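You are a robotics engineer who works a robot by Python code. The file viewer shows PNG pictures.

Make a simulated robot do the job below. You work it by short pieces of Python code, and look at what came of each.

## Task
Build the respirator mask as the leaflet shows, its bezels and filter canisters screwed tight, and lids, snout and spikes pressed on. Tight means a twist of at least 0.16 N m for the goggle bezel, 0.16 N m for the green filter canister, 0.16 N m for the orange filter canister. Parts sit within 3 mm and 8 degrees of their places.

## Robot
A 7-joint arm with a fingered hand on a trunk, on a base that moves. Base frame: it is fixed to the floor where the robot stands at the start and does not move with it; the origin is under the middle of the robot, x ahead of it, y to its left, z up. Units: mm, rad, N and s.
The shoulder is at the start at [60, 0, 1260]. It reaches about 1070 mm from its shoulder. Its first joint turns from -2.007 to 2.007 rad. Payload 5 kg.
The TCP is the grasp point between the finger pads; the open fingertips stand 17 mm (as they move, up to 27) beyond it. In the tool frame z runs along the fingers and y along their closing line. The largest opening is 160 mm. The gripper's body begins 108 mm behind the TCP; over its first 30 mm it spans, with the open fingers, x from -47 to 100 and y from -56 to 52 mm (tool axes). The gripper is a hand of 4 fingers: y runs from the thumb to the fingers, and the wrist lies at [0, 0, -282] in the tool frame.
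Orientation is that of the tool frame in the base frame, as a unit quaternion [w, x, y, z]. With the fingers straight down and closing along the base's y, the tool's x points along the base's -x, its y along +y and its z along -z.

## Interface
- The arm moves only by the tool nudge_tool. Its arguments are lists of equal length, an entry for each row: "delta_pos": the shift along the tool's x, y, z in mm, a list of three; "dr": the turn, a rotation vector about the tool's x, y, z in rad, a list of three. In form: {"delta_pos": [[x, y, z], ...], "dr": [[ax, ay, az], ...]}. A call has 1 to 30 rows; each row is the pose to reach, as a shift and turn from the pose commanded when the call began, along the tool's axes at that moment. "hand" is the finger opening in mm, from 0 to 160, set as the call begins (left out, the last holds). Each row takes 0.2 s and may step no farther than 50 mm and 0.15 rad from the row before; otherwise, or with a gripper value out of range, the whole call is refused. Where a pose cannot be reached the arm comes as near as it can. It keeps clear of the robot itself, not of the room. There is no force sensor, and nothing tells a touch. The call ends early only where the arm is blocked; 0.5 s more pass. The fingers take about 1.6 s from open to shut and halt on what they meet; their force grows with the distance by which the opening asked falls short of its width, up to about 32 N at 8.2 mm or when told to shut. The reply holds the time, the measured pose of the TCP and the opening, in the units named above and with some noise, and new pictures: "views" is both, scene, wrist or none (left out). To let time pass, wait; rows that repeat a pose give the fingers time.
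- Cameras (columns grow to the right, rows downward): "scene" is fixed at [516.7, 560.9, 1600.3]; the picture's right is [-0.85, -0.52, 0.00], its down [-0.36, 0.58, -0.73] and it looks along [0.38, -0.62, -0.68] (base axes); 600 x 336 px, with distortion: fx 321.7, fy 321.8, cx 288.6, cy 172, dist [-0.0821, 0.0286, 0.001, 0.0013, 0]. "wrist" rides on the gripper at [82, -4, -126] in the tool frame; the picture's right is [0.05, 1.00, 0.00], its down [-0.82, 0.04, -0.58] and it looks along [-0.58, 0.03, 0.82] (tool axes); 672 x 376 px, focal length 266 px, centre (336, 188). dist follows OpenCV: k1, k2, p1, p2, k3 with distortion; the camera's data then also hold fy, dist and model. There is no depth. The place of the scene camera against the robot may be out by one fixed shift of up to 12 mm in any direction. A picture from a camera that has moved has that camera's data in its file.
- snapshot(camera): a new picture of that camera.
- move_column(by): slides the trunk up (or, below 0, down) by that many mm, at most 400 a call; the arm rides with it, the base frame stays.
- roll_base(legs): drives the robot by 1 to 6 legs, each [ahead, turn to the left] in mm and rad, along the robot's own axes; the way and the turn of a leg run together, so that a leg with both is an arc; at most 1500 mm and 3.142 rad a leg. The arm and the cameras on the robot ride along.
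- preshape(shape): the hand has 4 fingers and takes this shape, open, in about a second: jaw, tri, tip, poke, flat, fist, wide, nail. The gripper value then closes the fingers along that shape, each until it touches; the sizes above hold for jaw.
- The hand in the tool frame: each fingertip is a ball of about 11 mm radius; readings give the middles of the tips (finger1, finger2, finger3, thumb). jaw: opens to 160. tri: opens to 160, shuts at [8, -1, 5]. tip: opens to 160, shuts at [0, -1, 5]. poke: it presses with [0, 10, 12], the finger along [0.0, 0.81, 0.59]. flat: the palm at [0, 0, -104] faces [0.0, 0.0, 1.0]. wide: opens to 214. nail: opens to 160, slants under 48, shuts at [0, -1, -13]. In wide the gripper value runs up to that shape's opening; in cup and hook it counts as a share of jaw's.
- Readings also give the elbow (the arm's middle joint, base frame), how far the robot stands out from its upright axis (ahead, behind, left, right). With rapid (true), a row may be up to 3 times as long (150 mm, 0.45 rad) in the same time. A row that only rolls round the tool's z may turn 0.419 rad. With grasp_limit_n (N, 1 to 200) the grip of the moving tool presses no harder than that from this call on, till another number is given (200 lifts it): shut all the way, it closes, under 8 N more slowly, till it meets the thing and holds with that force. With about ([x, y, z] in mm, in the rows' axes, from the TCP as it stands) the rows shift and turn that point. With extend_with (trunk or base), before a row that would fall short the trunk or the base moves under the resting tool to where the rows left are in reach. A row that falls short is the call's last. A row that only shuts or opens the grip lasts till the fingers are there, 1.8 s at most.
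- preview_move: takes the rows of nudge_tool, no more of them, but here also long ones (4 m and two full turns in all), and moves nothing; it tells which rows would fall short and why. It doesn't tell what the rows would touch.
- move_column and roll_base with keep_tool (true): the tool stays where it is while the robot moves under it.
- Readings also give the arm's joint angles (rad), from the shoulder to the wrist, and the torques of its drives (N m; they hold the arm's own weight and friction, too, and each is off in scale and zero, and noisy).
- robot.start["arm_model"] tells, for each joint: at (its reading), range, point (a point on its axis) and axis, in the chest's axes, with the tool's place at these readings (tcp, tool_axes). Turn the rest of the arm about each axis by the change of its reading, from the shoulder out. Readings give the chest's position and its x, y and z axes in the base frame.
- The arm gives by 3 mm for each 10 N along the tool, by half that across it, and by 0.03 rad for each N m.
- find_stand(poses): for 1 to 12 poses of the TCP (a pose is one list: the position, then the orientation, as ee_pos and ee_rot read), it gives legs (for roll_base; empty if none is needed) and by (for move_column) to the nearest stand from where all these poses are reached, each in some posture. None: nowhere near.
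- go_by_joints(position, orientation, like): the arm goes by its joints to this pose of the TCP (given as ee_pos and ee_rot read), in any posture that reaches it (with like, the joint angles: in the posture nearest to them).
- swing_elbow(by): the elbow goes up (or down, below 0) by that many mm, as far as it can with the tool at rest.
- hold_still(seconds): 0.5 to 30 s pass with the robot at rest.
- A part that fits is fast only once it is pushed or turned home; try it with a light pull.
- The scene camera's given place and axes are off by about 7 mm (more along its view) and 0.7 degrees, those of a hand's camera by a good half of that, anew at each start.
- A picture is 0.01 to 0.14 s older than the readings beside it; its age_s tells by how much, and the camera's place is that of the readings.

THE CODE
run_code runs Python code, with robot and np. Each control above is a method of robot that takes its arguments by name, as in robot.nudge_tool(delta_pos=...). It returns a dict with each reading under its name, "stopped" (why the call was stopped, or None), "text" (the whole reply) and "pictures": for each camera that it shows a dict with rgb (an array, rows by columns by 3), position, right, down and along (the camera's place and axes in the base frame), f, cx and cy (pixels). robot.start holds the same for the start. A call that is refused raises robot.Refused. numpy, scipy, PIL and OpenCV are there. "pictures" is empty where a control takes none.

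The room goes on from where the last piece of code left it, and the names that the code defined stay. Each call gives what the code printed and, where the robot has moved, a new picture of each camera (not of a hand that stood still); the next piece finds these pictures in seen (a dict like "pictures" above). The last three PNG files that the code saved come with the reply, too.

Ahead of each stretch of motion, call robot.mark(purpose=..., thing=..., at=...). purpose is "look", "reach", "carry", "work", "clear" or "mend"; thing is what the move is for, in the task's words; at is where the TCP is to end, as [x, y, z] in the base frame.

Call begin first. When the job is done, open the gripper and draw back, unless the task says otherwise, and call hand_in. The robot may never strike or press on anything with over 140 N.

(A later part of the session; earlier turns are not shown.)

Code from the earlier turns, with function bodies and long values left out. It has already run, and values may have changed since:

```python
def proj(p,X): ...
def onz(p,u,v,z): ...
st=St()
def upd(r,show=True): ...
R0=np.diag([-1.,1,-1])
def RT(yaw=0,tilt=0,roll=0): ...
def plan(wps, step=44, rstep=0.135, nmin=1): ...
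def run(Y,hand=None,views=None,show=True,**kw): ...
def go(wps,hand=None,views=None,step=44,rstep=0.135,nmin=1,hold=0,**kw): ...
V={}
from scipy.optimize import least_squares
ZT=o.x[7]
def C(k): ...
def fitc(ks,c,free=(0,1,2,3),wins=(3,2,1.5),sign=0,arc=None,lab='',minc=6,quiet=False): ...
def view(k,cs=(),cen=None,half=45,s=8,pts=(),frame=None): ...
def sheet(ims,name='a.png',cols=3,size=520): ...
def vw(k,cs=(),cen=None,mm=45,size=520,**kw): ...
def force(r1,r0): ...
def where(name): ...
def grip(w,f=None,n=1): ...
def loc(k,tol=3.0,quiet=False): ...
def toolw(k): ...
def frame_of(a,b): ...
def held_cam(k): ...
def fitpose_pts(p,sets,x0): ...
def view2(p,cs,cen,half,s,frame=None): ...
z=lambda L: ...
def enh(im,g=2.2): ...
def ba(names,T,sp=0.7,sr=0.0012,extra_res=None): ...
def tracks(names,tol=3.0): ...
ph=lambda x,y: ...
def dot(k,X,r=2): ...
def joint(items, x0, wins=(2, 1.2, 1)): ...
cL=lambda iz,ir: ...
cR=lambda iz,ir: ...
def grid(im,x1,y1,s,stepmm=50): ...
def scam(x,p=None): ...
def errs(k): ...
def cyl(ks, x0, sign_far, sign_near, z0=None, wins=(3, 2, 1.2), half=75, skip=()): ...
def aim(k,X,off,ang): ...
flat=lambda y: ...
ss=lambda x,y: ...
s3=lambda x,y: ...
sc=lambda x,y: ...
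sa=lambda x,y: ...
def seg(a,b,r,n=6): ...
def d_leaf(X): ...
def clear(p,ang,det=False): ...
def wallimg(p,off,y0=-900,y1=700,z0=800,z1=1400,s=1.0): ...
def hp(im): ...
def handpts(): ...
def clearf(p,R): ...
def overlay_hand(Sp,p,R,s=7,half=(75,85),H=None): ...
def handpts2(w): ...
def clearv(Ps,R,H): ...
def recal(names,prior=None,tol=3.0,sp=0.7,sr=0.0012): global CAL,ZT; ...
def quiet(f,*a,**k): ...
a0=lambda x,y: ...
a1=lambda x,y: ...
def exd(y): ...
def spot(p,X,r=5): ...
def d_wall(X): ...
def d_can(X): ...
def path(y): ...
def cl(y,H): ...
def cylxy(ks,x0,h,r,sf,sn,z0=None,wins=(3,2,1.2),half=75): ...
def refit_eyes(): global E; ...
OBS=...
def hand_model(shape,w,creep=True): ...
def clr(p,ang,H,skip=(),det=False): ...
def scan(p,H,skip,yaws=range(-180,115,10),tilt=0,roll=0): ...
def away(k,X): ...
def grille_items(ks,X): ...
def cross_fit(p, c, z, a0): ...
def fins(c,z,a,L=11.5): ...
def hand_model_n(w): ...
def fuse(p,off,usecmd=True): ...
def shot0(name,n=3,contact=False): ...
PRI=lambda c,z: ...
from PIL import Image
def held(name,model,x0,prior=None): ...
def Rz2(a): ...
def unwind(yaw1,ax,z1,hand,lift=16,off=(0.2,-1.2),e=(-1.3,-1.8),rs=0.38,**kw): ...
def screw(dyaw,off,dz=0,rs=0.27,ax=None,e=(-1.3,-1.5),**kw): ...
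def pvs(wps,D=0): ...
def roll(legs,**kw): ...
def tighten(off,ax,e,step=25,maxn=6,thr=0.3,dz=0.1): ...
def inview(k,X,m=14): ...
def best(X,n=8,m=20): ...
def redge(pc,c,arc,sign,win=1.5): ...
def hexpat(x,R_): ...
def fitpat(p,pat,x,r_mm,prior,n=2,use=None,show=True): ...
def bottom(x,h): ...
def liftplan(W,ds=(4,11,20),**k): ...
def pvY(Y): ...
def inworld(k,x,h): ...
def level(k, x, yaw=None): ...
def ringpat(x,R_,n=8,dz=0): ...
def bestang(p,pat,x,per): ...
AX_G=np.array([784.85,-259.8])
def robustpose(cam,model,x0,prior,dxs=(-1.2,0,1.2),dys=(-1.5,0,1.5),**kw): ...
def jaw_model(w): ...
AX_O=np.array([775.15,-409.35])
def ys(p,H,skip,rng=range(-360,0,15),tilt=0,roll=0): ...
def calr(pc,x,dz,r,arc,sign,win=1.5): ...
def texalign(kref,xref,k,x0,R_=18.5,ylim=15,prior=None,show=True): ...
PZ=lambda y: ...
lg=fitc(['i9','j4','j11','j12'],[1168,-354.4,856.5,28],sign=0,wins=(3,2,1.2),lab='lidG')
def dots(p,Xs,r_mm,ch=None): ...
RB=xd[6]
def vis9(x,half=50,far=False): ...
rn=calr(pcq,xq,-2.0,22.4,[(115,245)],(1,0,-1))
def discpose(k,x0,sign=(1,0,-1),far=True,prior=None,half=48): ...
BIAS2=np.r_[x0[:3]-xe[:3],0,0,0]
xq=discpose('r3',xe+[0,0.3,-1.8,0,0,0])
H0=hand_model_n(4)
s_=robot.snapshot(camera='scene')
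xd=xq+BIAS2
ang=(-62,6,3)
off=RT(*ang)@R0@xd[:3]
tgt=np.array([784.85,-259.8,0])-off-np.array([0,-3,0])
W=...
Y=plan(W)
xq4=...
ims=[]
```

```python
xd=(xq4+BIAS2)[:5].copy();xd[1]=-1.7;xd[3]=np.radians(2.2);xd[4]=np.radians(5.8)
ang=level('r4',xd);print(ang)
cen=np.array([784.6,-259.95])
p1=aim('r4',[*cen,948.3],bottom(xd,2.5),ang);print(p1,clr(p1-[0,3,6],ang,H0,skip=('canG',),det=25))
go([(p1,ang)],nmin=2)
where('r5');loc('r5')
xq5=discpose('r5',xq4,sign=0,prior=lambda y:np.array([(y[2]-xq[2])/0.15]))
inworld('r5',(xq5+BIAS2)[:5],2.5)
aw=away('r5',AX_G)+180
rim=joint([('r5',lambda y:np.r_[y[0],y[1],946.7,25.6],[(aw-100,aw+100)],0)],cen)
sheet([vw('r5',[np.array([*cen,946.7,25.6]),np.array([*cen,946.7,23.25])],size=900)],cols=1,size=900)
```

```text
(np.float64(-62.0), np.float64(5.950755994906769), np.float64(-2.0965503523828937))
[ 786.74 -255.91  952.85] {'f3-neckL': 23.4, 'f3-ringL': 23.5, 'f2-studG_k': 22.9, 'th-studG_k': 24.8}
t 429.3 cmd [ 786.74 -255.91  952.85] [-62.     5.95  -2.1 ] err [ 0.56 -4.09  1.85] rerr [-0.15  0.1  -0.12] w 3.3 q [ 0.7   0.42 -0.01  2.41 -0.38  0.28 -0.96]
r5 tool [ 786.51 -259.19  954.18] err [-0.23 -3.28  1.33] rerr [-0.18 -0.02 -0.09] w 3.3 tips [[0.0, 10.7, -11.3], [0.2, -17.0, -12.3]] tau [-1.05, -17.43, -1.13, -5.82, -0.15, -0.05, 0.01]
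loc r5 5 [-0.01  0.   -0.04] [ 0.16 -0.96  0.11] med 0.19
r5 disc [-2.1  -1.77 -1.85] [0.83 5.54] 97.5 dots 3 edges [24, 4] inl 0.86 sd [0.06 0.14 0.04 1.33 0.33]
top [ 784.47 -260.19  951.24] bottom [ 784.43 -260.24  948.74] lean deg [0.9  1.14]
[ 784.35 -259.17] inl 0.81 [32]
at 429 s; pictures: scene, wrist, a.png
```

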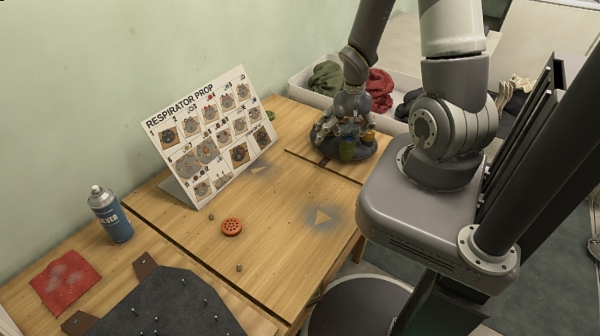

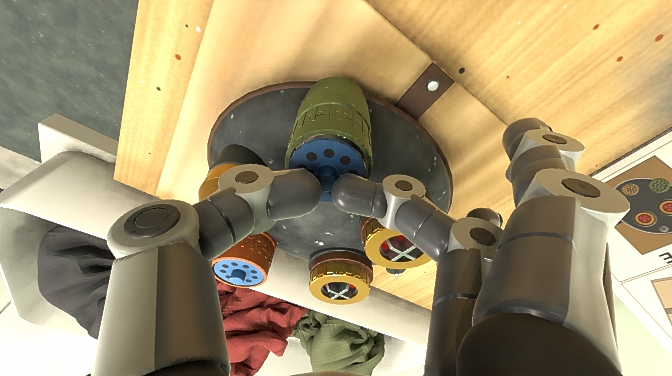

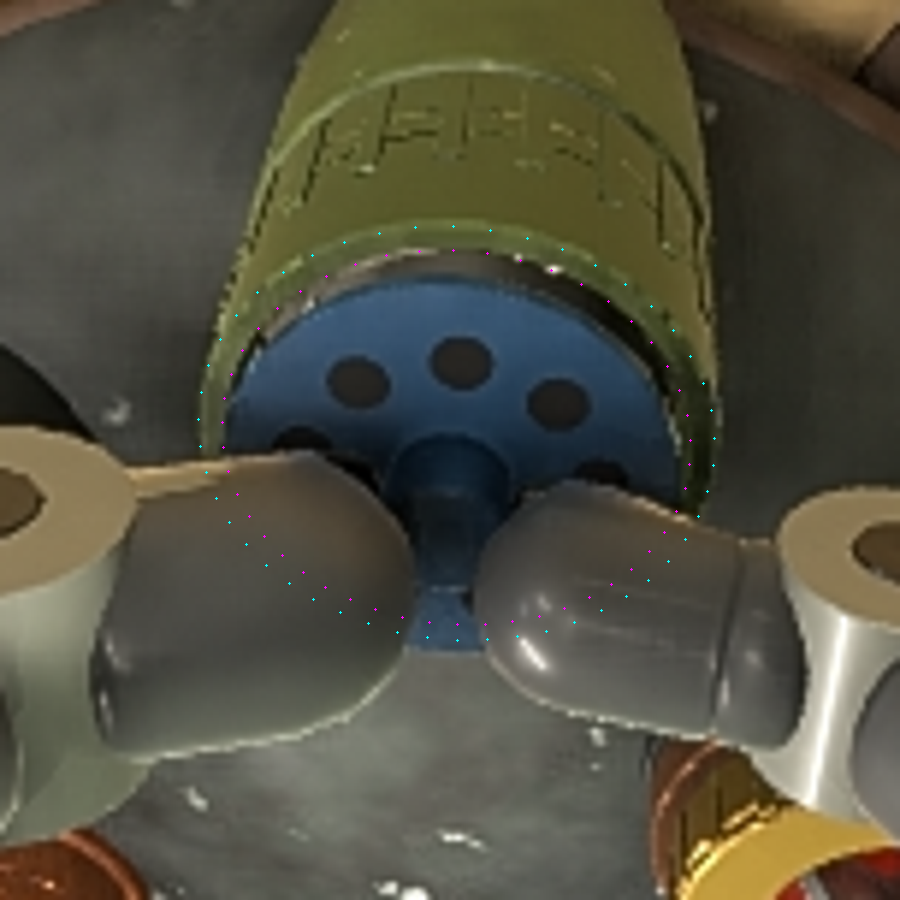

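```python
ang=(-62,5.8,-1.5)
xd=(xq5+BIAS2)[:5].copy()
p2=aim('r5',[784.45,-259.6,942.3],bottom(xd,2.5),ang);print(p2)
run([np.r_[p2+[0,0,4.5],ang],np.r_[p2+[0,0,2],ang],np.r_[p2,ang]])
where('r6');loc('r6')
xq6=discpose('r6',xq5,sign=0,prior=lambda y:np.array([(y[2]-xq[2])/0.15]))
inworld('r6',(xq6+BIAS2)[:5],2.5)
sheet([vw('r6',[np.array([*cen,946.7,25.6]),np.array([*cen,946.7,23.25])],size=900)],cols=1,size=900)
```

```text
[ 786.71 -255.31  946.43]
t 430.1 cmd [ 786.71 -255.31  946.43] [-62.    5.8  -1.5] err [ 1.19 -4.49  2.37] rerr [-0.45  0.08 -0.16] w 3.9 q [ 0.7   0.44 -0.    2.41 -0.38  0.25 -0.96]
r6 tool [ 787.32 -259.17  949.36] err [ 0.6  -3.86  2.94] rerr [-0.3   0.07 -0.15] w 3.9 tips [[0.0, 10.7, -11.3], [0.2, -17.0, -12.3]] tau [-0.65, -17.59, -0.89, -4.44, -0.13, 0.05, 0.03]
loc r6 3 [-0.01  0.02  0.01] [ 0.27 -0.68 -1.24] med 0.26
r6 disc [-1.46 -2.14 -1.86] [3.43 6.63] 95.6 dots 3 edges [28, 4] inl 0.76 sd [0.06 0.19 0.05 1.31 0.3 ]
top [ 785.41 -260.57  945.12] bottom [ 785.46 -260.52  942.63] lean deg [-1.23 -1.32]
at 430 s; pictures: scene, wrist, a.png
```

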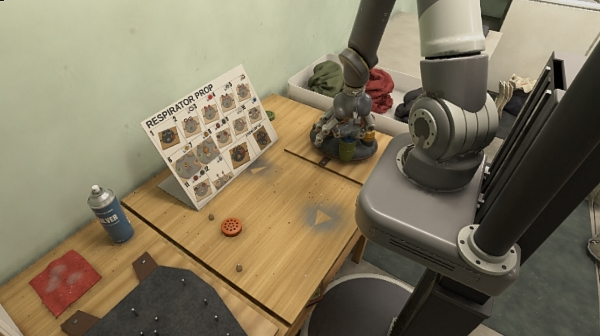

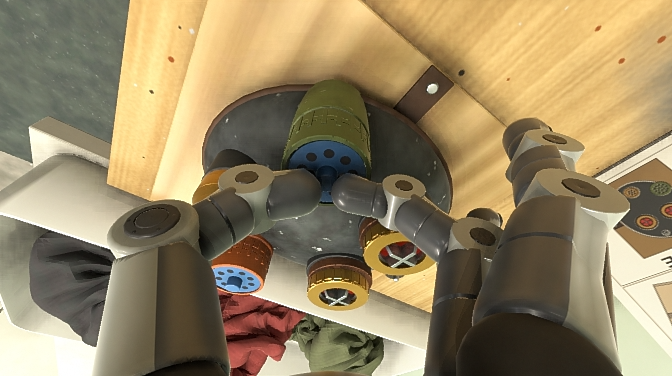

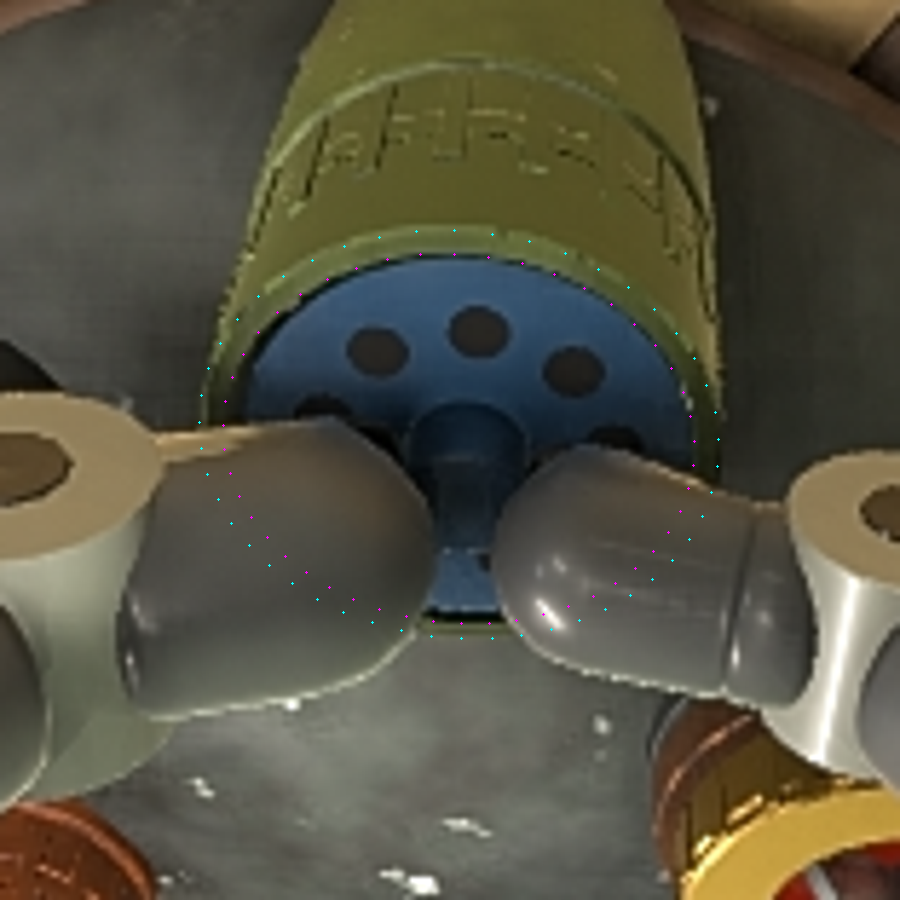

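```python
robot.mark(purpose='clear',thing='second blue disc',at=[float(st.cp[0]),float(st.cp[1]),978.0])
grip(24,200,n=1)
run([np.r_[st.cp+[0,0,d],st.ang] for d in (5,17,31)])
where('r7');loc('r7')
x=np.r_[784.6,-259.8,944.8,0,0,(xq6[5]-62)%40]
x=fitpat(C('r7'),lambda y:ringpat(y,RB,9),x,2.9,lambda y:np.r_[y[3:5]/0.1,(y[:2]-[784.6,-259.8])/1.0],n=3)
sheet([vw('r7',[np.array([*cen,946.7,25.6]),np.array([*cen,946.7,23.25])],size=900,pts=ringpat(x,RB,9))],cols=1,size=900)
OBS['canG_k']=(784.85,-259.8,7,953)
J70=jaw_model(70);J160=jaw_model(160)
print('lidG pick');ys((1168.2,-351,857.7),J70,('lidG',),range(-330,100,15))
print('lidG hover 160');ys((1168.2,-351,917),J160,('lidG',),range(-330,100,15))
print('green place');ys((784.85,-259.8,954),J70,('canG',),range(-330,100,15))
```

```text
grip t 431.8 w 24.4 tips [[0.7, 22.5, -12.3], [-0.2, -24.5, -14.6]]
t 432.9 cmd [ 786.71 -255.31  977.43] [-62.    5.8  -1.5] err [ 1.09 -4.39  1.57] rerr [ 0.03  0.2  -0.16] w 24.4 q [ 0.76  0.35  0.05  2.41 -0.36  0.36 -1.03]
r7 tool [ 787.09 -259.84  979.21] err [ 0.38 -4.53  1.78] rerr [ 0.05  0.33 -0.24] w 24.4 tips [[0.7, 22.5, -12.3], [-0.2, -24.5, -14.6]] tau [-0.27, -16.87, -0.39, -6.5, -0.01, -0.03, -0.03]
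loc r7 5 [-0.03 -0.01  0.05] [-0.35  0.53  0.19] med 0.16
pat [ 785.68 -260.28  945.56] [0.06 0.31] [35.12] n 9 rms px 0.07 sd [0.08 0.18 0.3  0.28 0.28]
lidG pick
[(-330, 35.2, 'palm-leaf'), (-315, 31.5, 'palm-leaf'), (-300, 30.6, 'f3-leaf'), (-285, 37.5, 'palm-leaf'), (-270, 37.2, 'th-wall'), (-255, 40.6, 'th-wall'), (-240, 40.3, 'palm-leaf'), (-225, 33.1, 'palm-leaf'), (-210, 24.6, 'cam-wall'), (-195, 18.4, 'cam-wall'), (-180, 17.9, 'cam-wall'), (-165, 23.1, 'cam-wall'), (-150, 29.3, 'th-leaf'), (-135, 29.8, 'palm-leaf'), (-120, 31.2, 'palm-leaf'), (-105, 17.6, 'cam-leaf'), (-90, -0.6, 'cam-leaf'), (-75, -7.9, 'cam-leaf'), (-60, 6.2, 'cam-leaf'), (-45, 26.4, 'cam-leaf'), (-30, 31.3, 'palm-leaf'), (-15, 33.2, 'palm-leaf'), (0, 32.9, 'f1-leaf'), (15, 31.2, 'f1-leaf'), (30, 35.2, 'palm-leaf'), (45, 31.5, 'palm-leaf'), (60, 30.6, 'f3-leaf'), (75, 37.5, 'palm-leaf'), (90, 37.2, 'th-wall')]
lidG hover 160
[(-330, -6.7, 'f2-leaf'), (-315, -11.3, 'f3-leaf'), (-300, 9.0, 'f3-leaf'), (-285, 7.5, 'th-wall'), (-270, 5.7, 'th-wall'), (-255, 10.7, 'th-wall'), (-240, 22.2, 'th-wall'), (-225, 27.4, 'palm-leaf'), (-210, 24.6, 'cam-wall'), (-195, 18.4, 'cam-wall'), (-180, 9.4, 'th-leaf'), (-165, -9.3, 'th-leaf'), (-150, -7.5, 'th-leaf'), (-135, 10.9, 'th-leaf'), (-120, 2.9, 'f1-wall'), (-105, -7.3, 'cam-leaf'), (-90, -9.9, 'cam-leaf'), (-75, 1.0, 'f3-wall'), (-60, 6.1, 'f3-wall'), (-45, 18.5, 'f3-wall'), (-30, 21.1, 'f1-leaf'), (-15, 8.2, 'f1-leaf'), (0, -6.3, 'f1-leaf'), (15, -10.4, 'f1-leaf'), (30, -6.7, 'f2-leaf'), (45, -11.3, 'f3-leaf'), (60, 9.0, 'f3-leaf'), (75, 7.5, 'th-wall'), (90, 5.7, 'th-wall')]
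green place
[(-330, 23.0, 'th-neckL'), (-315, 13.4, 'th-neckL'), (-300, 7.9, 'th-neckL'), (-285, 8.2, 'th-neckL'), (-270, 11.4, 'f1-snout_a'), (-255, 1.5, 'f1-snout_a'), (-240, -1.9, 'f1-snout_c'), (-225, 2.8, 'f1-snout_c'), (-210, 4.7, 'f2-snout_c'), (-195, 3.8, 'f3-snout_c'), (-180, -1.8, 'f3-snout_c'), (-165, 0.9, 'f3-snout_a'), (-150, 0.9, 'f1-neckL'), (-135, 2.1, 'f1-neckL'), (-120, 8.1, 'f2-neckL'), (-105, 8.4, 'f2-neckL'), (-90, 1.6, 'f3-neckL'), (-75, 1.2, 'f3-neckL'), (-60, 8.3, 'f3-neckL'), (-45, 7.3, 'th-snout_a'), (-30, 3.9, 'th-snout_a'), (-15, 6.7, 'th-snout_a'), (0, 14.7, 'th-snout_a'), (15, 25.2, 'th-snout'), (30, 23.0, 'th-neckL'), (45, 13.4, 'th-neckL'), (60, 7.9, 'th-neckL'), (75, 8.2, 'th-neckL'), (90, 11.4, 'f1-snout_a')]
at 433 s; pictures: scene, wrist, a.png
```

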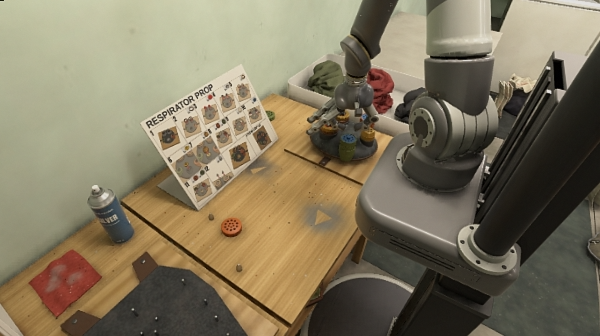

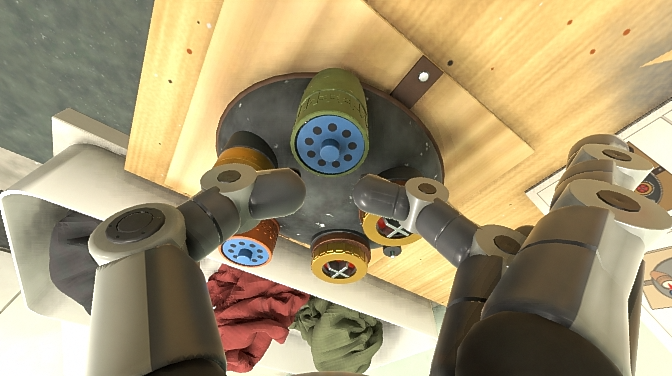

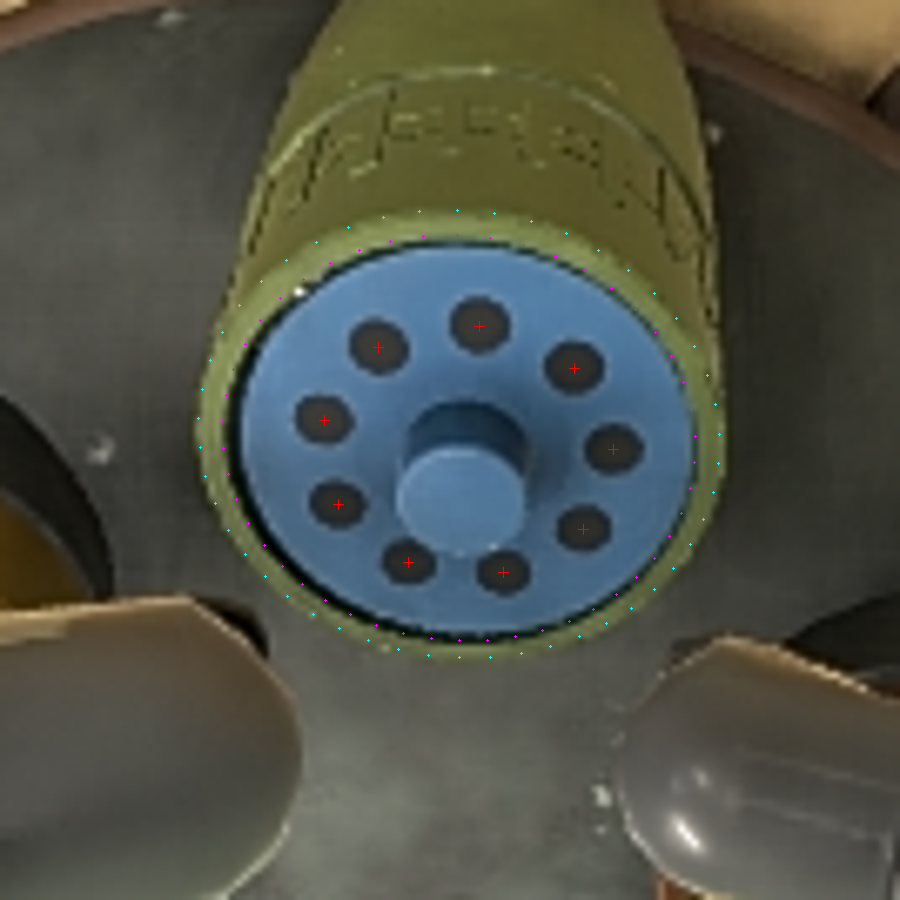

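```python
print(lg)
print(clr(st.cp,st.ang,J160))
ang=(20,0,0)
off=RT(*ang)@R0@np.array([0,2.3,0])
tg=np.array([1168.2,-351.05,0])-off-np.array([0,-3,0]);tg[2]=893
W=[((860,-285,990),(-42,3,0)),((1010,-345,975),(-5,0,0)),((1130,-353,925),(17,0,0)),(tg,ang)]
Y=plan(W)
for i,y in enumerate(Y): print(y.round(1),clr(y[:3],y[3:],J70 if i>5 else J160))
pvY(Y)
```

```text
[1168.22 -351.05  856.65   28.78]
(28.5, 'f3-neckL')
[ 799.9 -260.7  981.   -58.3    5.2   -1.1] (19.0, 'th-snout_c')
[ 826.8 -271.6  987.   -50.8    4.1   -0.4] (20.0, 'th-snout_c')
[ 854.8 -282.9  989.9  -43.4    3.1   -0. ] (35.8, 'th-snout_c')
[ 883.5 -295.5  989.5  -35.8    2.3    0. ] (27.6, 'th-neckR')
[ 912.1 -310.1  987.7  -28.3    1.5    0. ] (19.8, 'th-grilleR')
[ 941.7 -324.5  984.7  -20.8    0.8    0. ] (27.4, 'th-neckR')
[ 972.9 -336.7  980.6  -13.3    0.2    0. ] (50.0, 'f1-neckL')
[1006.7 -344.6  975.5   -5.7    0.     0. ] (63.7, 'f1-pinL_k')
[1042.2 -348.3  966.7    1.8    0.     0. ] (50.7, 'f3-leaf')
[1079.8 -351.2  951.5    9.4    0.     0. ] (25.4, 'f3-leaf')
[1118.  -352.9  932.    15.6    0.     0. ] (11.0, 'f3-leaf')
[1153.3 -351.9  907.6   19.1    0.     0. ] (19.5, 'f2-leaf')
[1169.  -350.2  893.    20.     0.     0. ] (24.0, 'th-lidG')
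13 every row is in reach
at 433 s; pictures: scene, wrist
```

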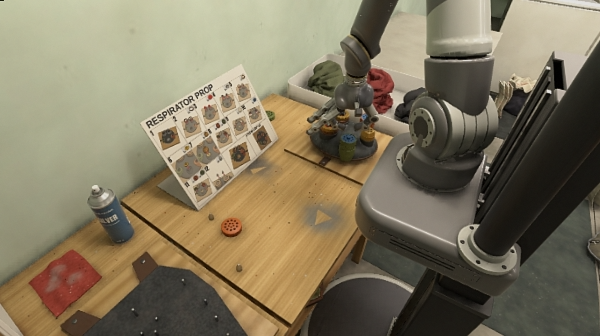

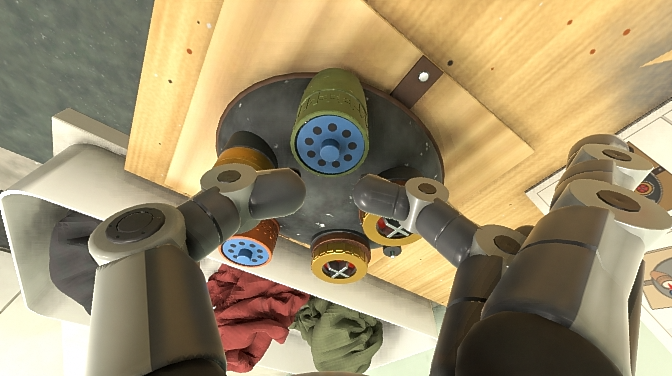

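```python
W=[((860,-290,992),(-42,3,0)),((1010,-362,975),(-5,0,0)),((1125,-370,925),(17,0,0)),(tg,ang)]
Y=plan(W)
print(min(clr(y[:3],y[3:],J70) for y in Y))
robot.mark(purpose='reach',thing='green lid',at=[float(tg[0]),float(tg[1]),858.0])
upd(robot.preshape(shape='jaw'))
run(Y,hand=72)
where('s1');loc('s1')
l1=fitc(['s1'],lg,free=(0,1),lab='lidG')
sheet([vw('s1',[l1],size=900)],cols=1,size=900)
```

```text
(20.4, 'th-canG')
t 433.8 p [ 787.9 -259.7  978.9] rot [0.033, 0.515, 0.856, -0.038] w 158.0 stop None q [ 0.76  0.35  0.05  2.41 -0.36  0.36 -1.03]
t 436.9 cmd [1168.99 -350.21  893.  ] [20.  0.  0.] err [ 0.91 -4.29  0.1 ] rerr [-0.29  0.3   0.28] w 71.5 q [ 0.64  1.31  0.38  0.8  -0.78  1.29 -2.62]
s1 tool [1168.85 -353.88  893.21] err [-0.13 -3.67  0.21] rerr [-0.2   0.36  0.13] w 71.5 tips [[0.4, 45.2, 6.5], [-0.9, -49.1, 4.2]] tau [-0.47, -36.02, 2.99, -10.79, 0.05, 0.12, 0.0]
loc s1 10 [ 0.01 -0.02  0.06] [ 0.64 -0.51 -0.05] med 0.39
lidG [1168.41 -350.8   856.65   28.78] n [57] inl 0.81 med 0.2
at 437 s; pictures: scene, wrist, a.png
```

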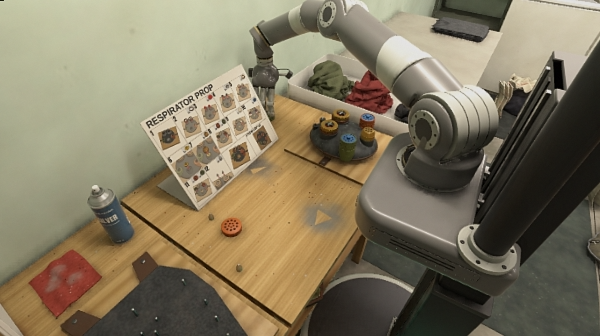

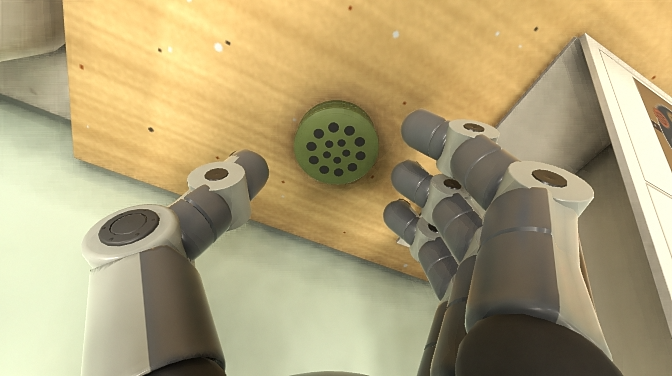

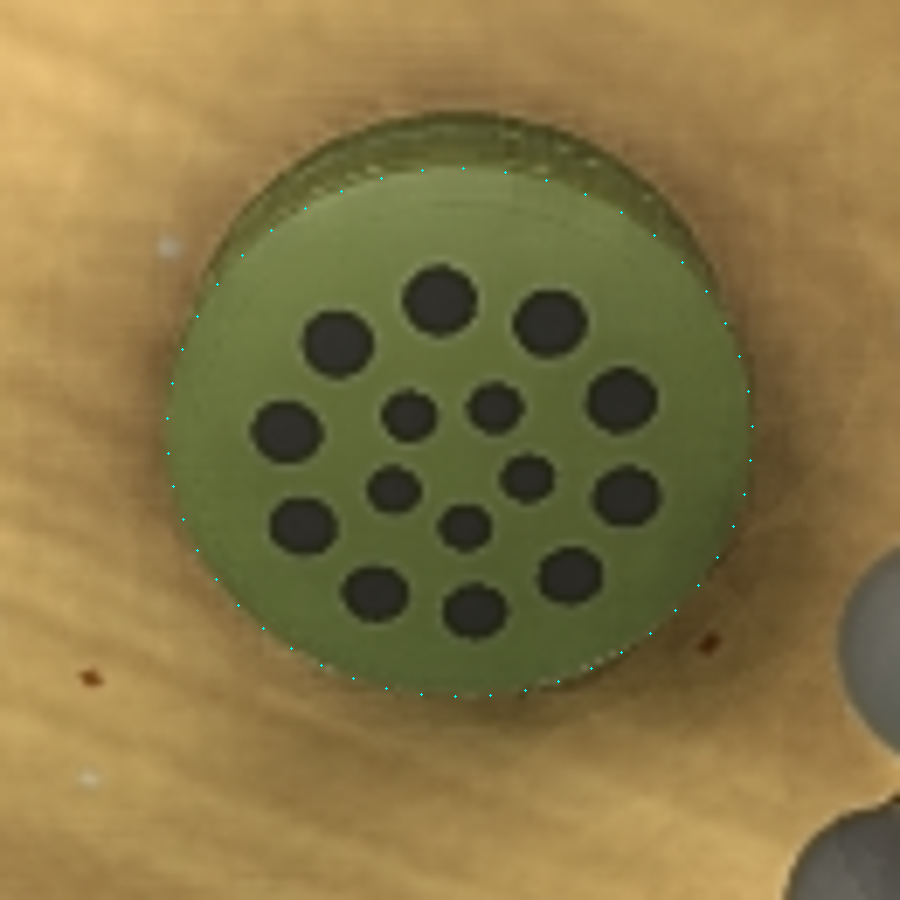

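```python
p=C('s1')
# initial dot positions from the picture
g=p['rgb'].astype(float).max(2);u0,v0=proj(p,l1[:3])[0]
from scipy import ndimage as ndi
yy,xx=np.mgrid[:376,:672];m_=(g<65)&(np.hypot(xx-u0,(yy-v0)*1.1)<32)
lb,nn=ndi.label(m_);cs=np.array(ndi.center_of_mass(m_,lb,range(1,nn+1)))[:,::-1]
Xd=np.array([onz(p,u,v,856.65) for u,v in cs]);d=Xd[:,:2]-Xd[:,:2].mean(0)
print(nn,Xd[:,:2].mean(0));print(np.c_[np.hypot(*d.T),np.degrees(np.arctan2(d[:,1],d[:,0]))%360][np.argsort(np.hypot(*d.T))].round(2))
p3=aim('s1',[*l1[:2],857],[0,2.3,0],ang);p3[2]=858.0-errs('s1')[0][2];print(p3)
go([(p3+[0,0,14],ang),(p3,ang)],step=14)
where('s2');loc('s2')
l2=fitc(['s2'],l1,free=(0,1),lab='lidG');tp,tR=toolw('s2');print('held',(tR@R0).T@(l2[:3]-tp),tp)
sheet([vw('s2',[l2],size=900)],cols=1,size=900)
```

```text
15 [1169.25 -350.5 ]
[[  7.02 100.4 ]
 [  7.08 316.17]
 [  7.1  245.89]
 [  7.11  28.55]
 [  7.12 172.73]
 [ 17.11  29.18]
 [ 17.15 281.6 ]
 [ 17.19 317.24]
 [ 17.19 173.16]
 [ 17.2   65.49]
 [ 17.22 245.23]
 [ 17.22 137.15]
 [ 17.22 208.93]
 [ 17.24 101.52]
 [ 17.28 353.3 ]]
[1168.68 -348.89  857.81]
t 438.1 cmd [1168.68 -348.89  857.81] [20.  0.  0.] err [-0.08 -5.01  0.59] rerr [-0.15  0.21  0.15] w 71.6 q [ 0.63  1.37  0.37  0.77 -0.77  1.25 -2.6 ]
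s2 tool [1169.64 -353.74  858.32] err [ 0.96 -4.85  0.51] rerr [-0.14  0.22  0.13] w 71.6 tips [[0.4, 45.2, 6.5], [-0.9, -49.1, 4.2]] tau [-0.19, -35.85, 2.61, -10.08, -0.03, -0.03, 0.03]
loc s2 7 [ 0.02 -0.04 -0.  ] [-0.44  0.5   0.29] med 0.46
lidG [1168.4  -350.87  856.65   28.78] n [68] inl 0.84 med 0.18
held [-0.03  2.49 -2.03] [1169.29 -353.2   858.67]
at 438 s; pictures: scene, wrist, a.png
```

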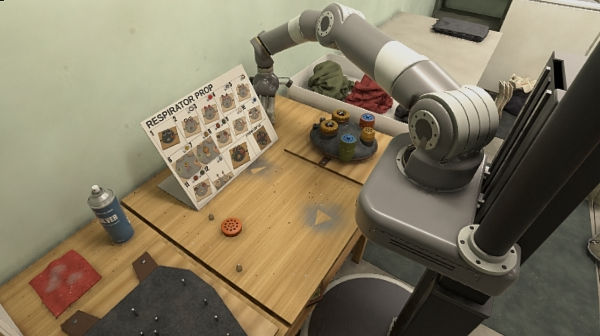

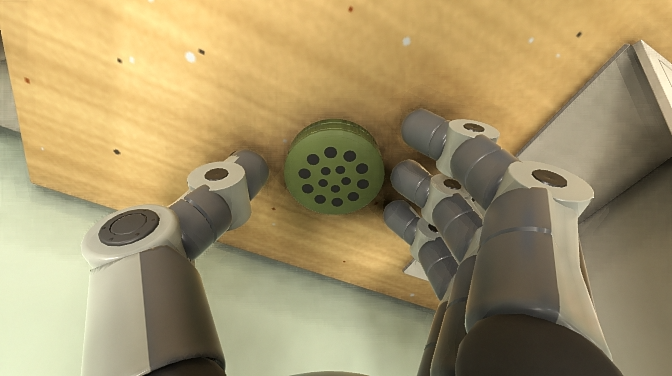

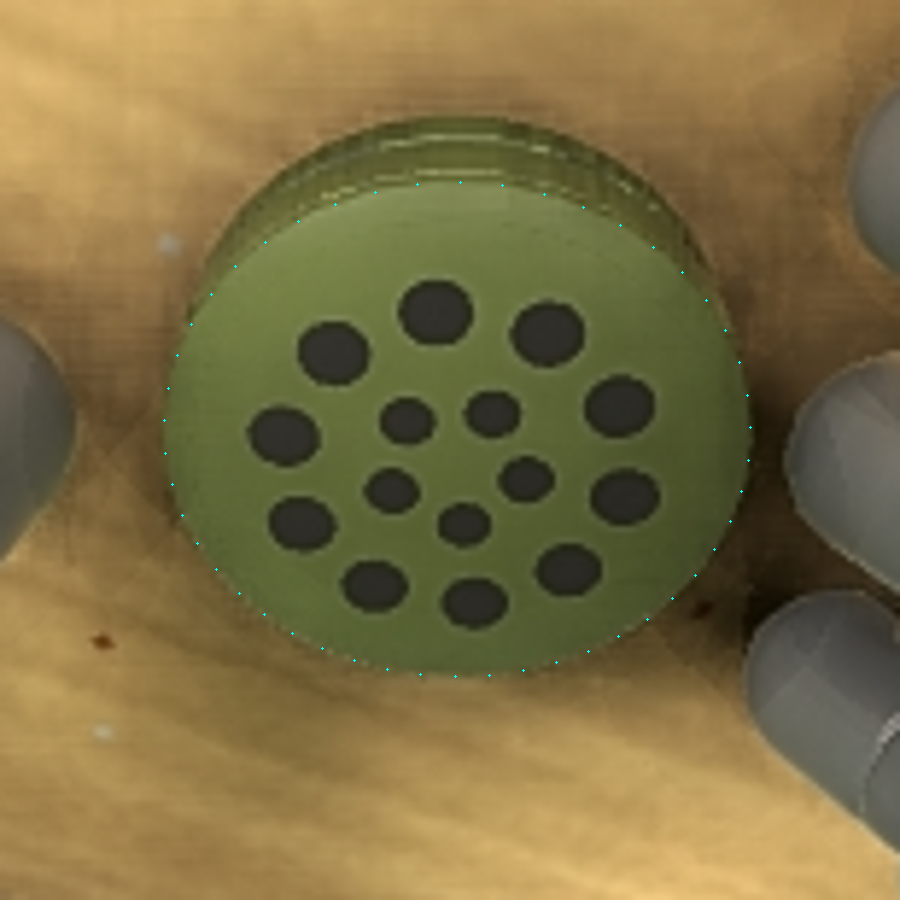

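```python
def lidpat(x,R1,R2,dz2=0): return np.vstack([ringpat(x,R1,10),ringpat(x,R2,5,dz2)])
y0=np.r_[1168.4,-350.85,858.4,29.2,17.0,7.0,0]
uvs={k:dots(C(k),lidpat(np.r_[y0[:3],0,0,y0[3]],y0[4],y0[5]),3.0) for k in('s1','s2')}
for k in uvs:
    uvs[k][10:]=dots(C(k),lidpat(np.r_[y0[:3],0,0,y0[3]],y0[4],y0[5])[10:],2.5)
o=least_squares(lambda y:np.r_[np.concatenate([(proj(C(k),lidpat(np.r_[y[:3],0,0,y[3]],y[4],y[5],y[6]))-uvs[k]).ravel() for k in uvs])/0.08,(y[:2]-[1168.4,-350.85])/0.05],y0,loss='soft_l1')
print(o.x,np.sqrt(np.mean(o.fun**2))*0.08)
LR1,LR2,LDZ=o.x[4:7];LH=o.x[2]-ZT;print('height of the pattern',LH)
LP=lambda x:lidpat(x,LR1,LR2,LDZ)
aw=away('s2',l2)+180
for r_ in (28.8,):
    b=joint([(k,lambda y:np.r_[1168.4,-350.85,ZT+0.0,y[0]],[(aw-50,aw+50)],0) for k in('s1','s2')],[r_])
for k in('s1','s2'): fitpat(C(k),LP,np.r_[o.x[:3],0,0,o.x[3]],2.8,lambda y:y[3:5]/0.5)
xl0=np.r_[o.x[:3],0,0,o.x[3]]
grip(12,12,n=4)
run([np.r_[st.cp+[0,0,d],st.ang] for d in (4,12,25)])
where('s3');loc('s3')
xl=fitpat(held_cam('s3'),LP,np.r_[0,3.3,-0.4,0,0,xl0[5]-20],2.8,lambda y:y[3:5]/0.5,n=3)
inworld('s3',xl,LH)
Image.fromarray(view2(held_cam('s3'),[],xl[:3],60,7.5,np.eye(3))).save('a.png')
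```

```text
[1168.37 -350.92  858.61   29.2    17.01    7.      0.01] 0.05454019383512941
height of the pattern 17.982693050620696
[28.84] inl 1.0 [20, 20]
pat [1168.33 -350.9   858.6 ] [-0.33  0.01] [29.1] n 15 rms px 0.044 sd [0.11 0.05 0.24 0.25 0.25]
pat [1168.36 -350.94  858.65] [0.1  0.06] [29.26] n 15 rms px 0.035 sd [0.1  0.04 0.16 0.17 0.17]
grip t 439.8 w 44.4 tips [[0.0, 38.7, 6.2], [-0.2, -38.4, 3.6]]
t 441.0 cmd [1168.68 -348.89  882.81] [20.  0.  0.] err [-0.28 -3.31  0.39] rerr [-0.15  0.21  0.15] w 44.1 q [ 0.64  1.32  0.37  0.81 -0.77  1.27 -2.61]
s3 tool [1168.24 -352.1   882.71] err [-0.44 -3.2  -0.1 ] rerr [-0.17  0.25  0.19] w 44.1 tips [[0.0, 38.7, 6.2], [-0.2, -38.4, 3.6]] tau [-0.94, -35.95, 2.32, -10.99, -0.18, 0.06, -0.02]
loc s3 9 [ 0.   -0.04 -0.08] [ 0.76 -0.57 -0.49] med 0.42
pat [0.21 1.37 1.06] [-0.55  0.63] [10.13] n 15 rms px 0.04 sd [0.1  0.01 0.15 0.17 0.16]
top [1168.86 -351.4   883.33] bottom [1168.67 -351.69  865.36] lean deg [0.61 0.9 ]
at 441 s; pictures: scene, wrist, a.png
```

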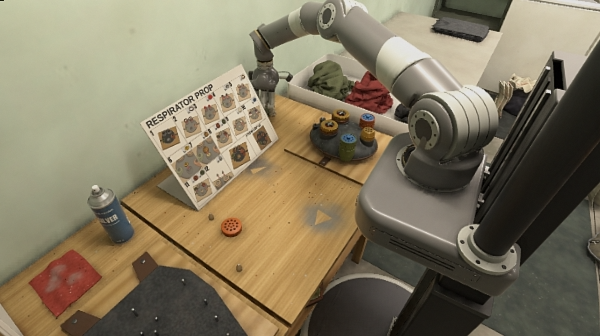

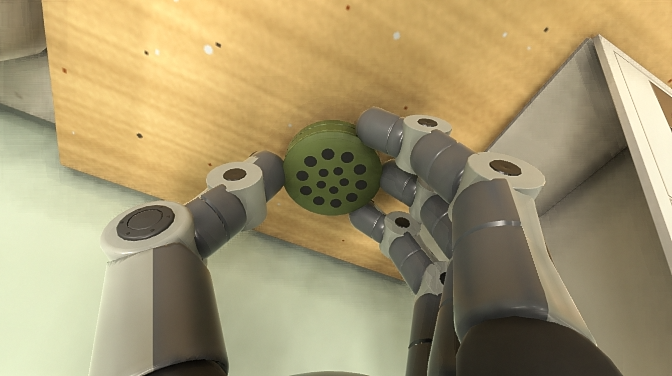

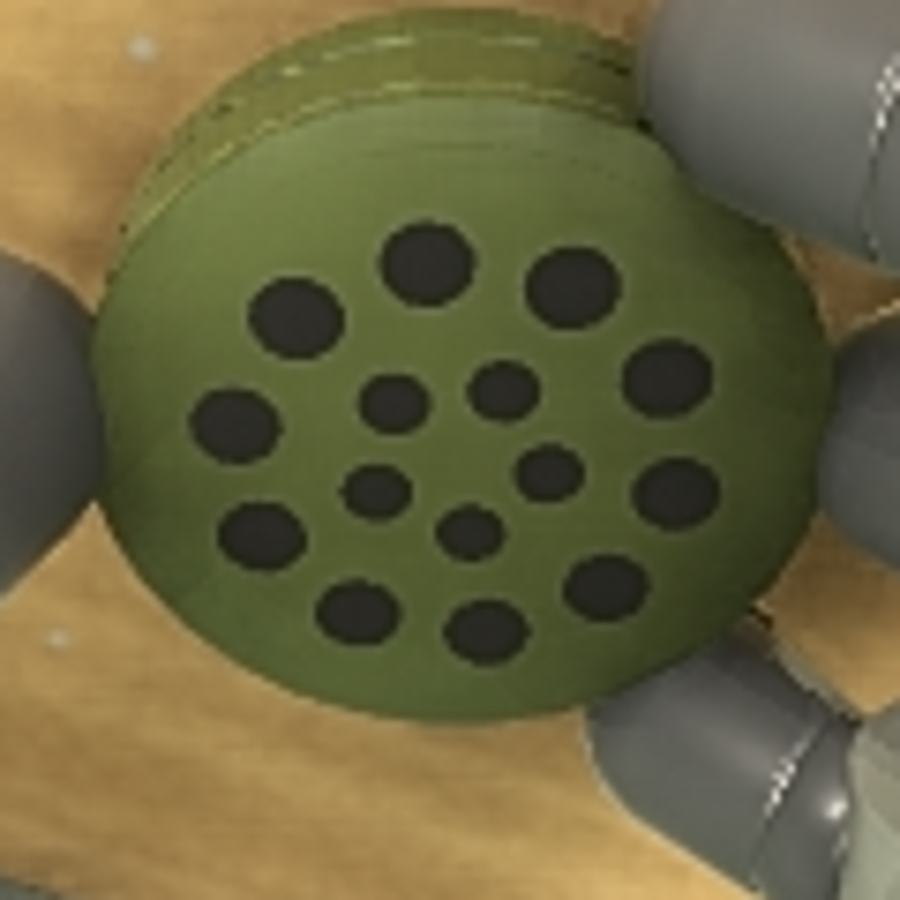

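```python
OBS.pop('lidG',None)
J57=jaw_model(57)
ang=level('s3',xl,20);print(ang)
tg=aim('s3',[784.7,-259.7,952],bottom(xl,LH),ang);print(tg)
W=[((1140,-366,925),(20,0,0)),((1020,-355,985),(20,0,0)),((860,-280,996),ang),(tg+[4,-1,16],ang),(tg,ang)]
Y=plan(W)
for y in Y: print(y.round(1),clr(y[:3],y[3:],J57))
if pvY(Y) and min(clr(y[:3],y[3:],J57)[0] for y in Y[:-2])>15:
    robot.mark(purpose='carry',thing='green lid',at=[float(tg[0]),float(tg[1]),957.0])
    run(Y)
    where('s4');loc('s4')
    xl=fitpat(held_cam('s4'),LP,xl,2.8,lambda y:y[3:5]/0.5,n=3)
    inworld('s4',xl,LH)
    sheet([vw('s4',[np.array([*AX_G,946.7,25.6]),np.array([*AX_G,914,26.7])],size=900,mm=55)],cols=1,size=900)
```

```text
(20, np.float64(0.8820031822660187), np.float64(0.6361910450529732))
[ 784.53 -257.17  969.44]
[1159.6 -357.4  899.7   20.     0.     0. ] (32.2, 'f2-leaf')
[1133.6 -365.9  930.6   20.     0.     0. ] (27.0, 'f3-leaf')
[1099.3 -364.   954.7   20.     0.     0. ] (36.8, 'f3-leaf')
[1062.  -360.4  973.3   20.     0.     0. ] (59.4, 'f3-leaf')
[1022.  -355.3  984.7   20.     0.     0. ] (67.3, 'f1-pinL_k')
[ 982.1 -343.5  989.4   20.     0.1    0.1] (45.1, 'f1-neckL')
[ 944.9 -324.4  992.7   20.     0.4    0.3] (29.3, 'f1-grilleL')
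[ 908.6 -303.4  994.9   20.     0.7    0.5] (28.3, 'f1-grilleL')
[ 871.2 -284.4  995.9   20.     0.9    0.6] (30.3, 'th-grilleL')
[ 831.7 -270.7  994.8   20.     0.9    0.6] (26.6, 'f1-canG_k')
[ 792.1 -259.1  987.6   20.     0.9    0.6] (26.6, 'f2-canG')
[ 784.5 -257.2  969.4   20.     0.9    0.6] (8.7, 'th-canG')
12 every row is in reach
t 444.0 cmd [ 784.53 -257.17  969.44] [20.    0.88  0.64] err [ 0.37 -4.53  1.06] rerr [-0.16  0.39  0.03] w 43.4 q [ 1.23  0.45  0.49  2.34 -0.58  0.52 -2.42]
s4 tool [ 785.59 -262.21  970.53] err [ 1.06 -5.04  1.09] rerr [-0.    0.27 -0.02] w 43.4 tips [[0.0, 38.7, 6.2], [-0.2, -38.4, 3.6]] tau [-0.83, -17.89, 1.28, -6.47, -0.14, 0.13, 0.05]
loc s4 17 [-0.02 -0.07  0.07] [-0.25  0.99 -0.08] med 0.26
pat [0.19 1.41 1.1 ] [-0.9   0.02] [10.11] n 15 rms px 0.034 sd [0.1  0.01 0.15 0.16 0.16]
top [ 785.13 -259.79  971.65] bottom [ 785.35 -259.78  953.67] lean deg [-0.7  -0.03]
at 444 s; pictures: scene, wrist, a.png
```

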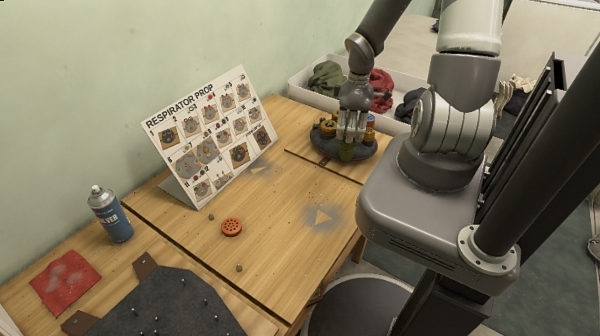

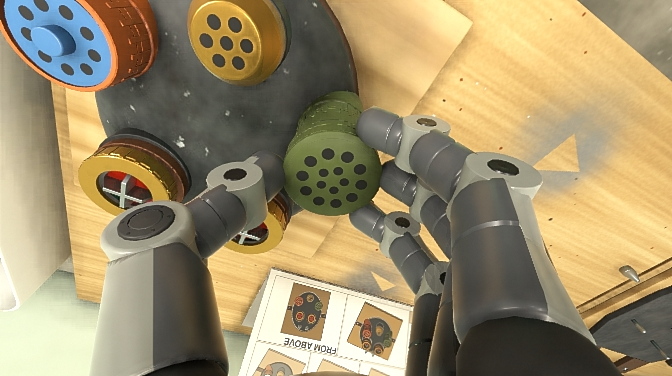

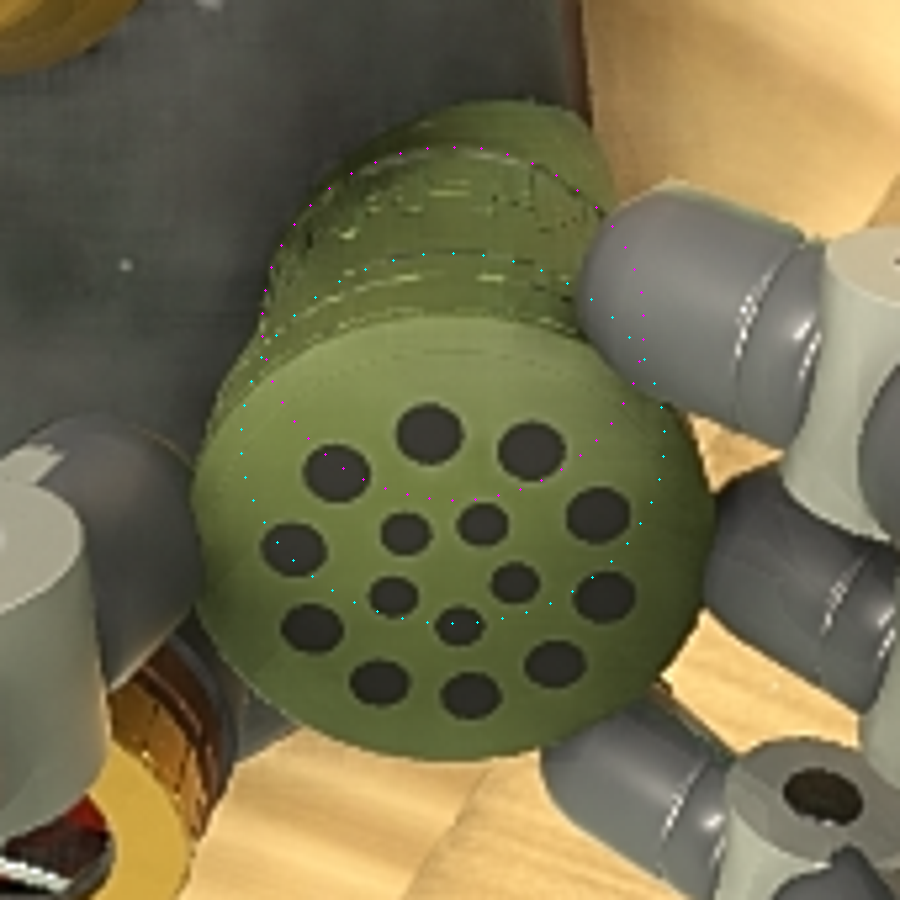

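```python
aw=away('s4',AX_G)+180
b=joint([('s4',lambda y:np.r_[y[0],y[1],914,26.7],[(aw-75,aw+45)],0)],AX_G)
for k in ('r4','r5','r7'):
    aw=away(k,AX_G)+180;joint([(k,lambda y:np.r_[y[0],y[1],914,26.7],[(aw-75,aw+75)],0)],AX_G)
fitc(['s4'],[*AX_O,946.7,25.6],free=(0,1),lab='orange')
fitc(['r7'],[*AX_G,946.7,25.6],free=(0,1),lab='green r7')
ang=level('s4',xl,20);print(ang)
r0=st.r
p4=aim('s4',[784.8,-259.8,943.0],bottom(xl,LH),ang);print(p4)
run([np.r_[p4+[0,0,d],ang] for d in (7.5,5,3,1.5,0)])
where('s5');loc('s5')
xl=fitpat(held_cam('s5'),LP,xl,2.8,lambda y:y[3:5]/0.5,n=3)
inworld('s5',xl,LH);print(force(st.r,r0))
sheet([vw('s5',[np.array([*AX_G,946.7,25.6]),np.array([*AX_G,914,26.7])],size=900,mm=55)],cols=1,size=900)
```

```text
[ 785.16 -260.14] inl 0.63 [19]
[ 785.29 -261.05] inl 0.62 [26]
[ 785.45 -260.97] inl 0.74 [27]
[ 785.81 -260.44] inl 0.54 [26]
orange [ 774.95 -408.55  946.7    25.6 ] n [44] inl 0.75 med 0.29
green r7 [ 784.69 -260.22  946.7    25.6 ] n [47] inl 0.49 med 0.5
(20, np.float64(0.21517289261231923), np.float64(0.8493874379343834))
[ 784.18 -257.19  958.77]
t 445.3 cmd [ 784.18 -257.19  958.77] [20.    0.22  0.85] err [ 1.22 -4.51  1.73] rerr [ 0.24  0.22 -0.08] w 43.4 q [ 1.19  0.48  0.46  2.33 -0.61  0.51 -2.39]
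s5 tool [ 785.92 -261.84  959.46] err [ 1.74 -4.66  0.69] rerr [0.17 0.34 0.07] w 43.4 tips [[0.0, 38.7, 6.2], [-0.4, -36.9, 4.2]] tau [-0.56, -18.69, 1.71, -6.13, -0.1, -0.08, -0.01]
loc s5 17 [ 0.02 -0.08 -0.04] [-0.44  0.26  0.31] med 0.33
pat [0.15 1.47 1.18] [-0.9   0.38] [10.04] n 15 rms px 0.041 sd [0.1  0.01 0.16 0.17 0.17]
top [ 785.33 -260.18  961.1 ] bottom [ 785.2  -260.15  943.12] lean deg [ 0.4  -0.09]
(array([0.67, 0.17, 0.74]), array([ 0.27, -0.8 ,  0.43,  0.34,  0.04, -0.21, -0.06]))
at 445 s; pictures: scene, wrist, a.png
```

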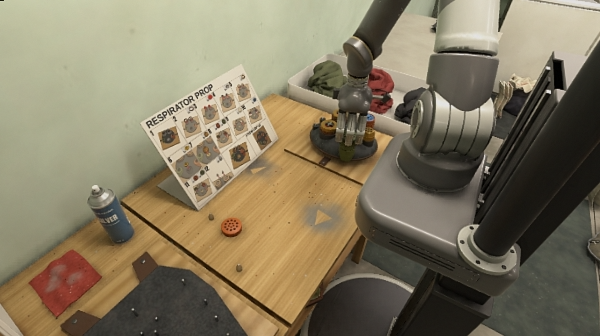

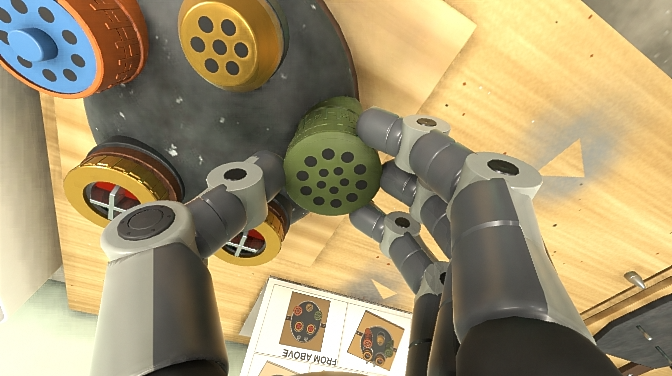

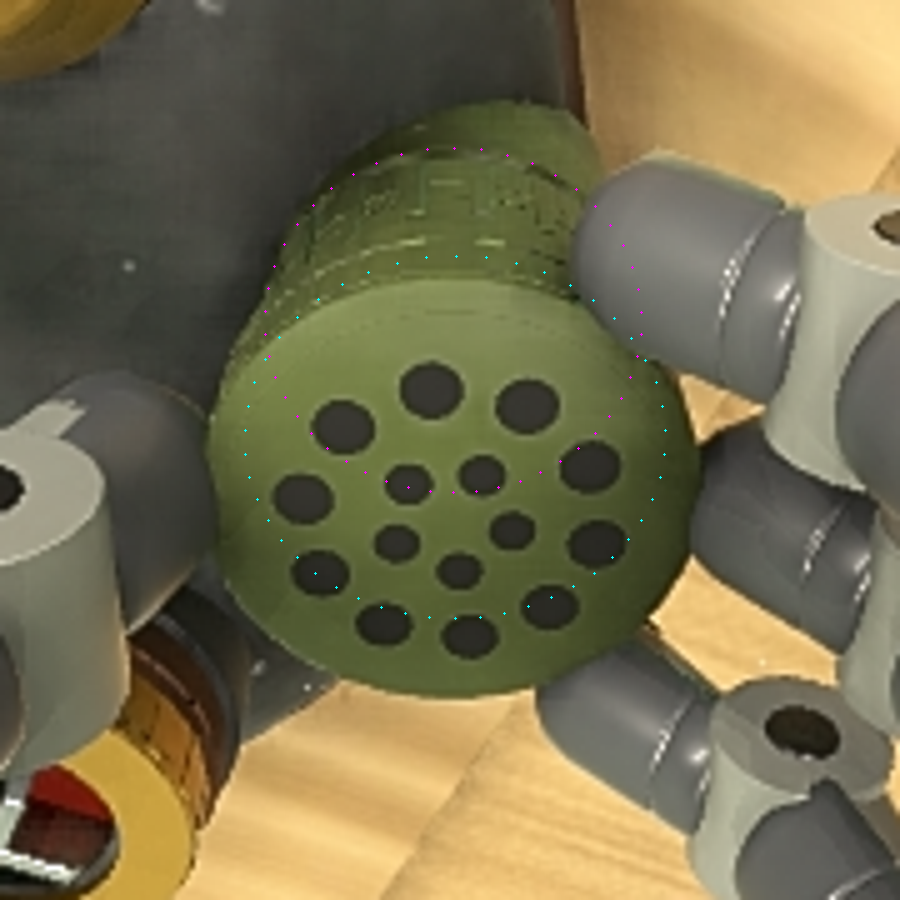

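```python
robot.mark(purpose='work',thing='green lid',at=[float(st.cp[0]),float(st.cp[1]),952.0])
r0=st.r;p5=st.cp.copy()
run([np.r_[p5-[0,0,d],ang] for d in (1,3,5,7,9,11)],hand=12,grasp_limit_n=26)
p=shot0('s6',contact=True);loc('s6')
xl6=fitpat(held_cam('s6'),LP,xl,2.8,lambda y:y[3:5]/0.5,n=3)
inworld('s6',xl6,LH);print(force(st.r,r0),toolw('s6')[0],st.w,st.r['fingertips'])
sheet([vw('s6',[np.array([*AX_G,946.7,25.6]),np.array([*AX_G,914,26.7])],size=900,mm=55)],cols=1,size=900)
```

```text
t 446.8 cmd [ 784.18 -257.19  947.77] [20.    0.22  0.85] err [ 1.92 -4.11  8.43] rerr [ 0.24  0.22 -0.08] w 43.1 q [ 1.18  0.49  0.45  2.33 -0.62  0.49 -2.38]
loc s6 16 [-0.05 -0.03 -0.  ] [-0.49 -0.15 -0.3 ] med 0.37
pat [0.06 1.95 3.33] [-1.14  0.44] [10.59] n 15 rms px 0.036 sd [0.1  0.01 0.15 0.16 0.16]
top [ 785.15 -260.06  959.04] bottom [ 785.08 -260.12  941.06] lean deg [0.21 0.17]
(array([  0.69,  -0.15, -19.  ]), array([ 0.19,  6.47, -0.97,  2.82, -0.04, -0.23, -0.08])) [ 785.74 -261.85  955.67] 43.1 [[30.5, 20.9, 4.9], [-0.6, 37.2, 5.8], [-29.8, 23.2, 6.4], [-0.9, -36.3, 2.6]]
at 447 s; pictures: scene, wrist, a.png
```

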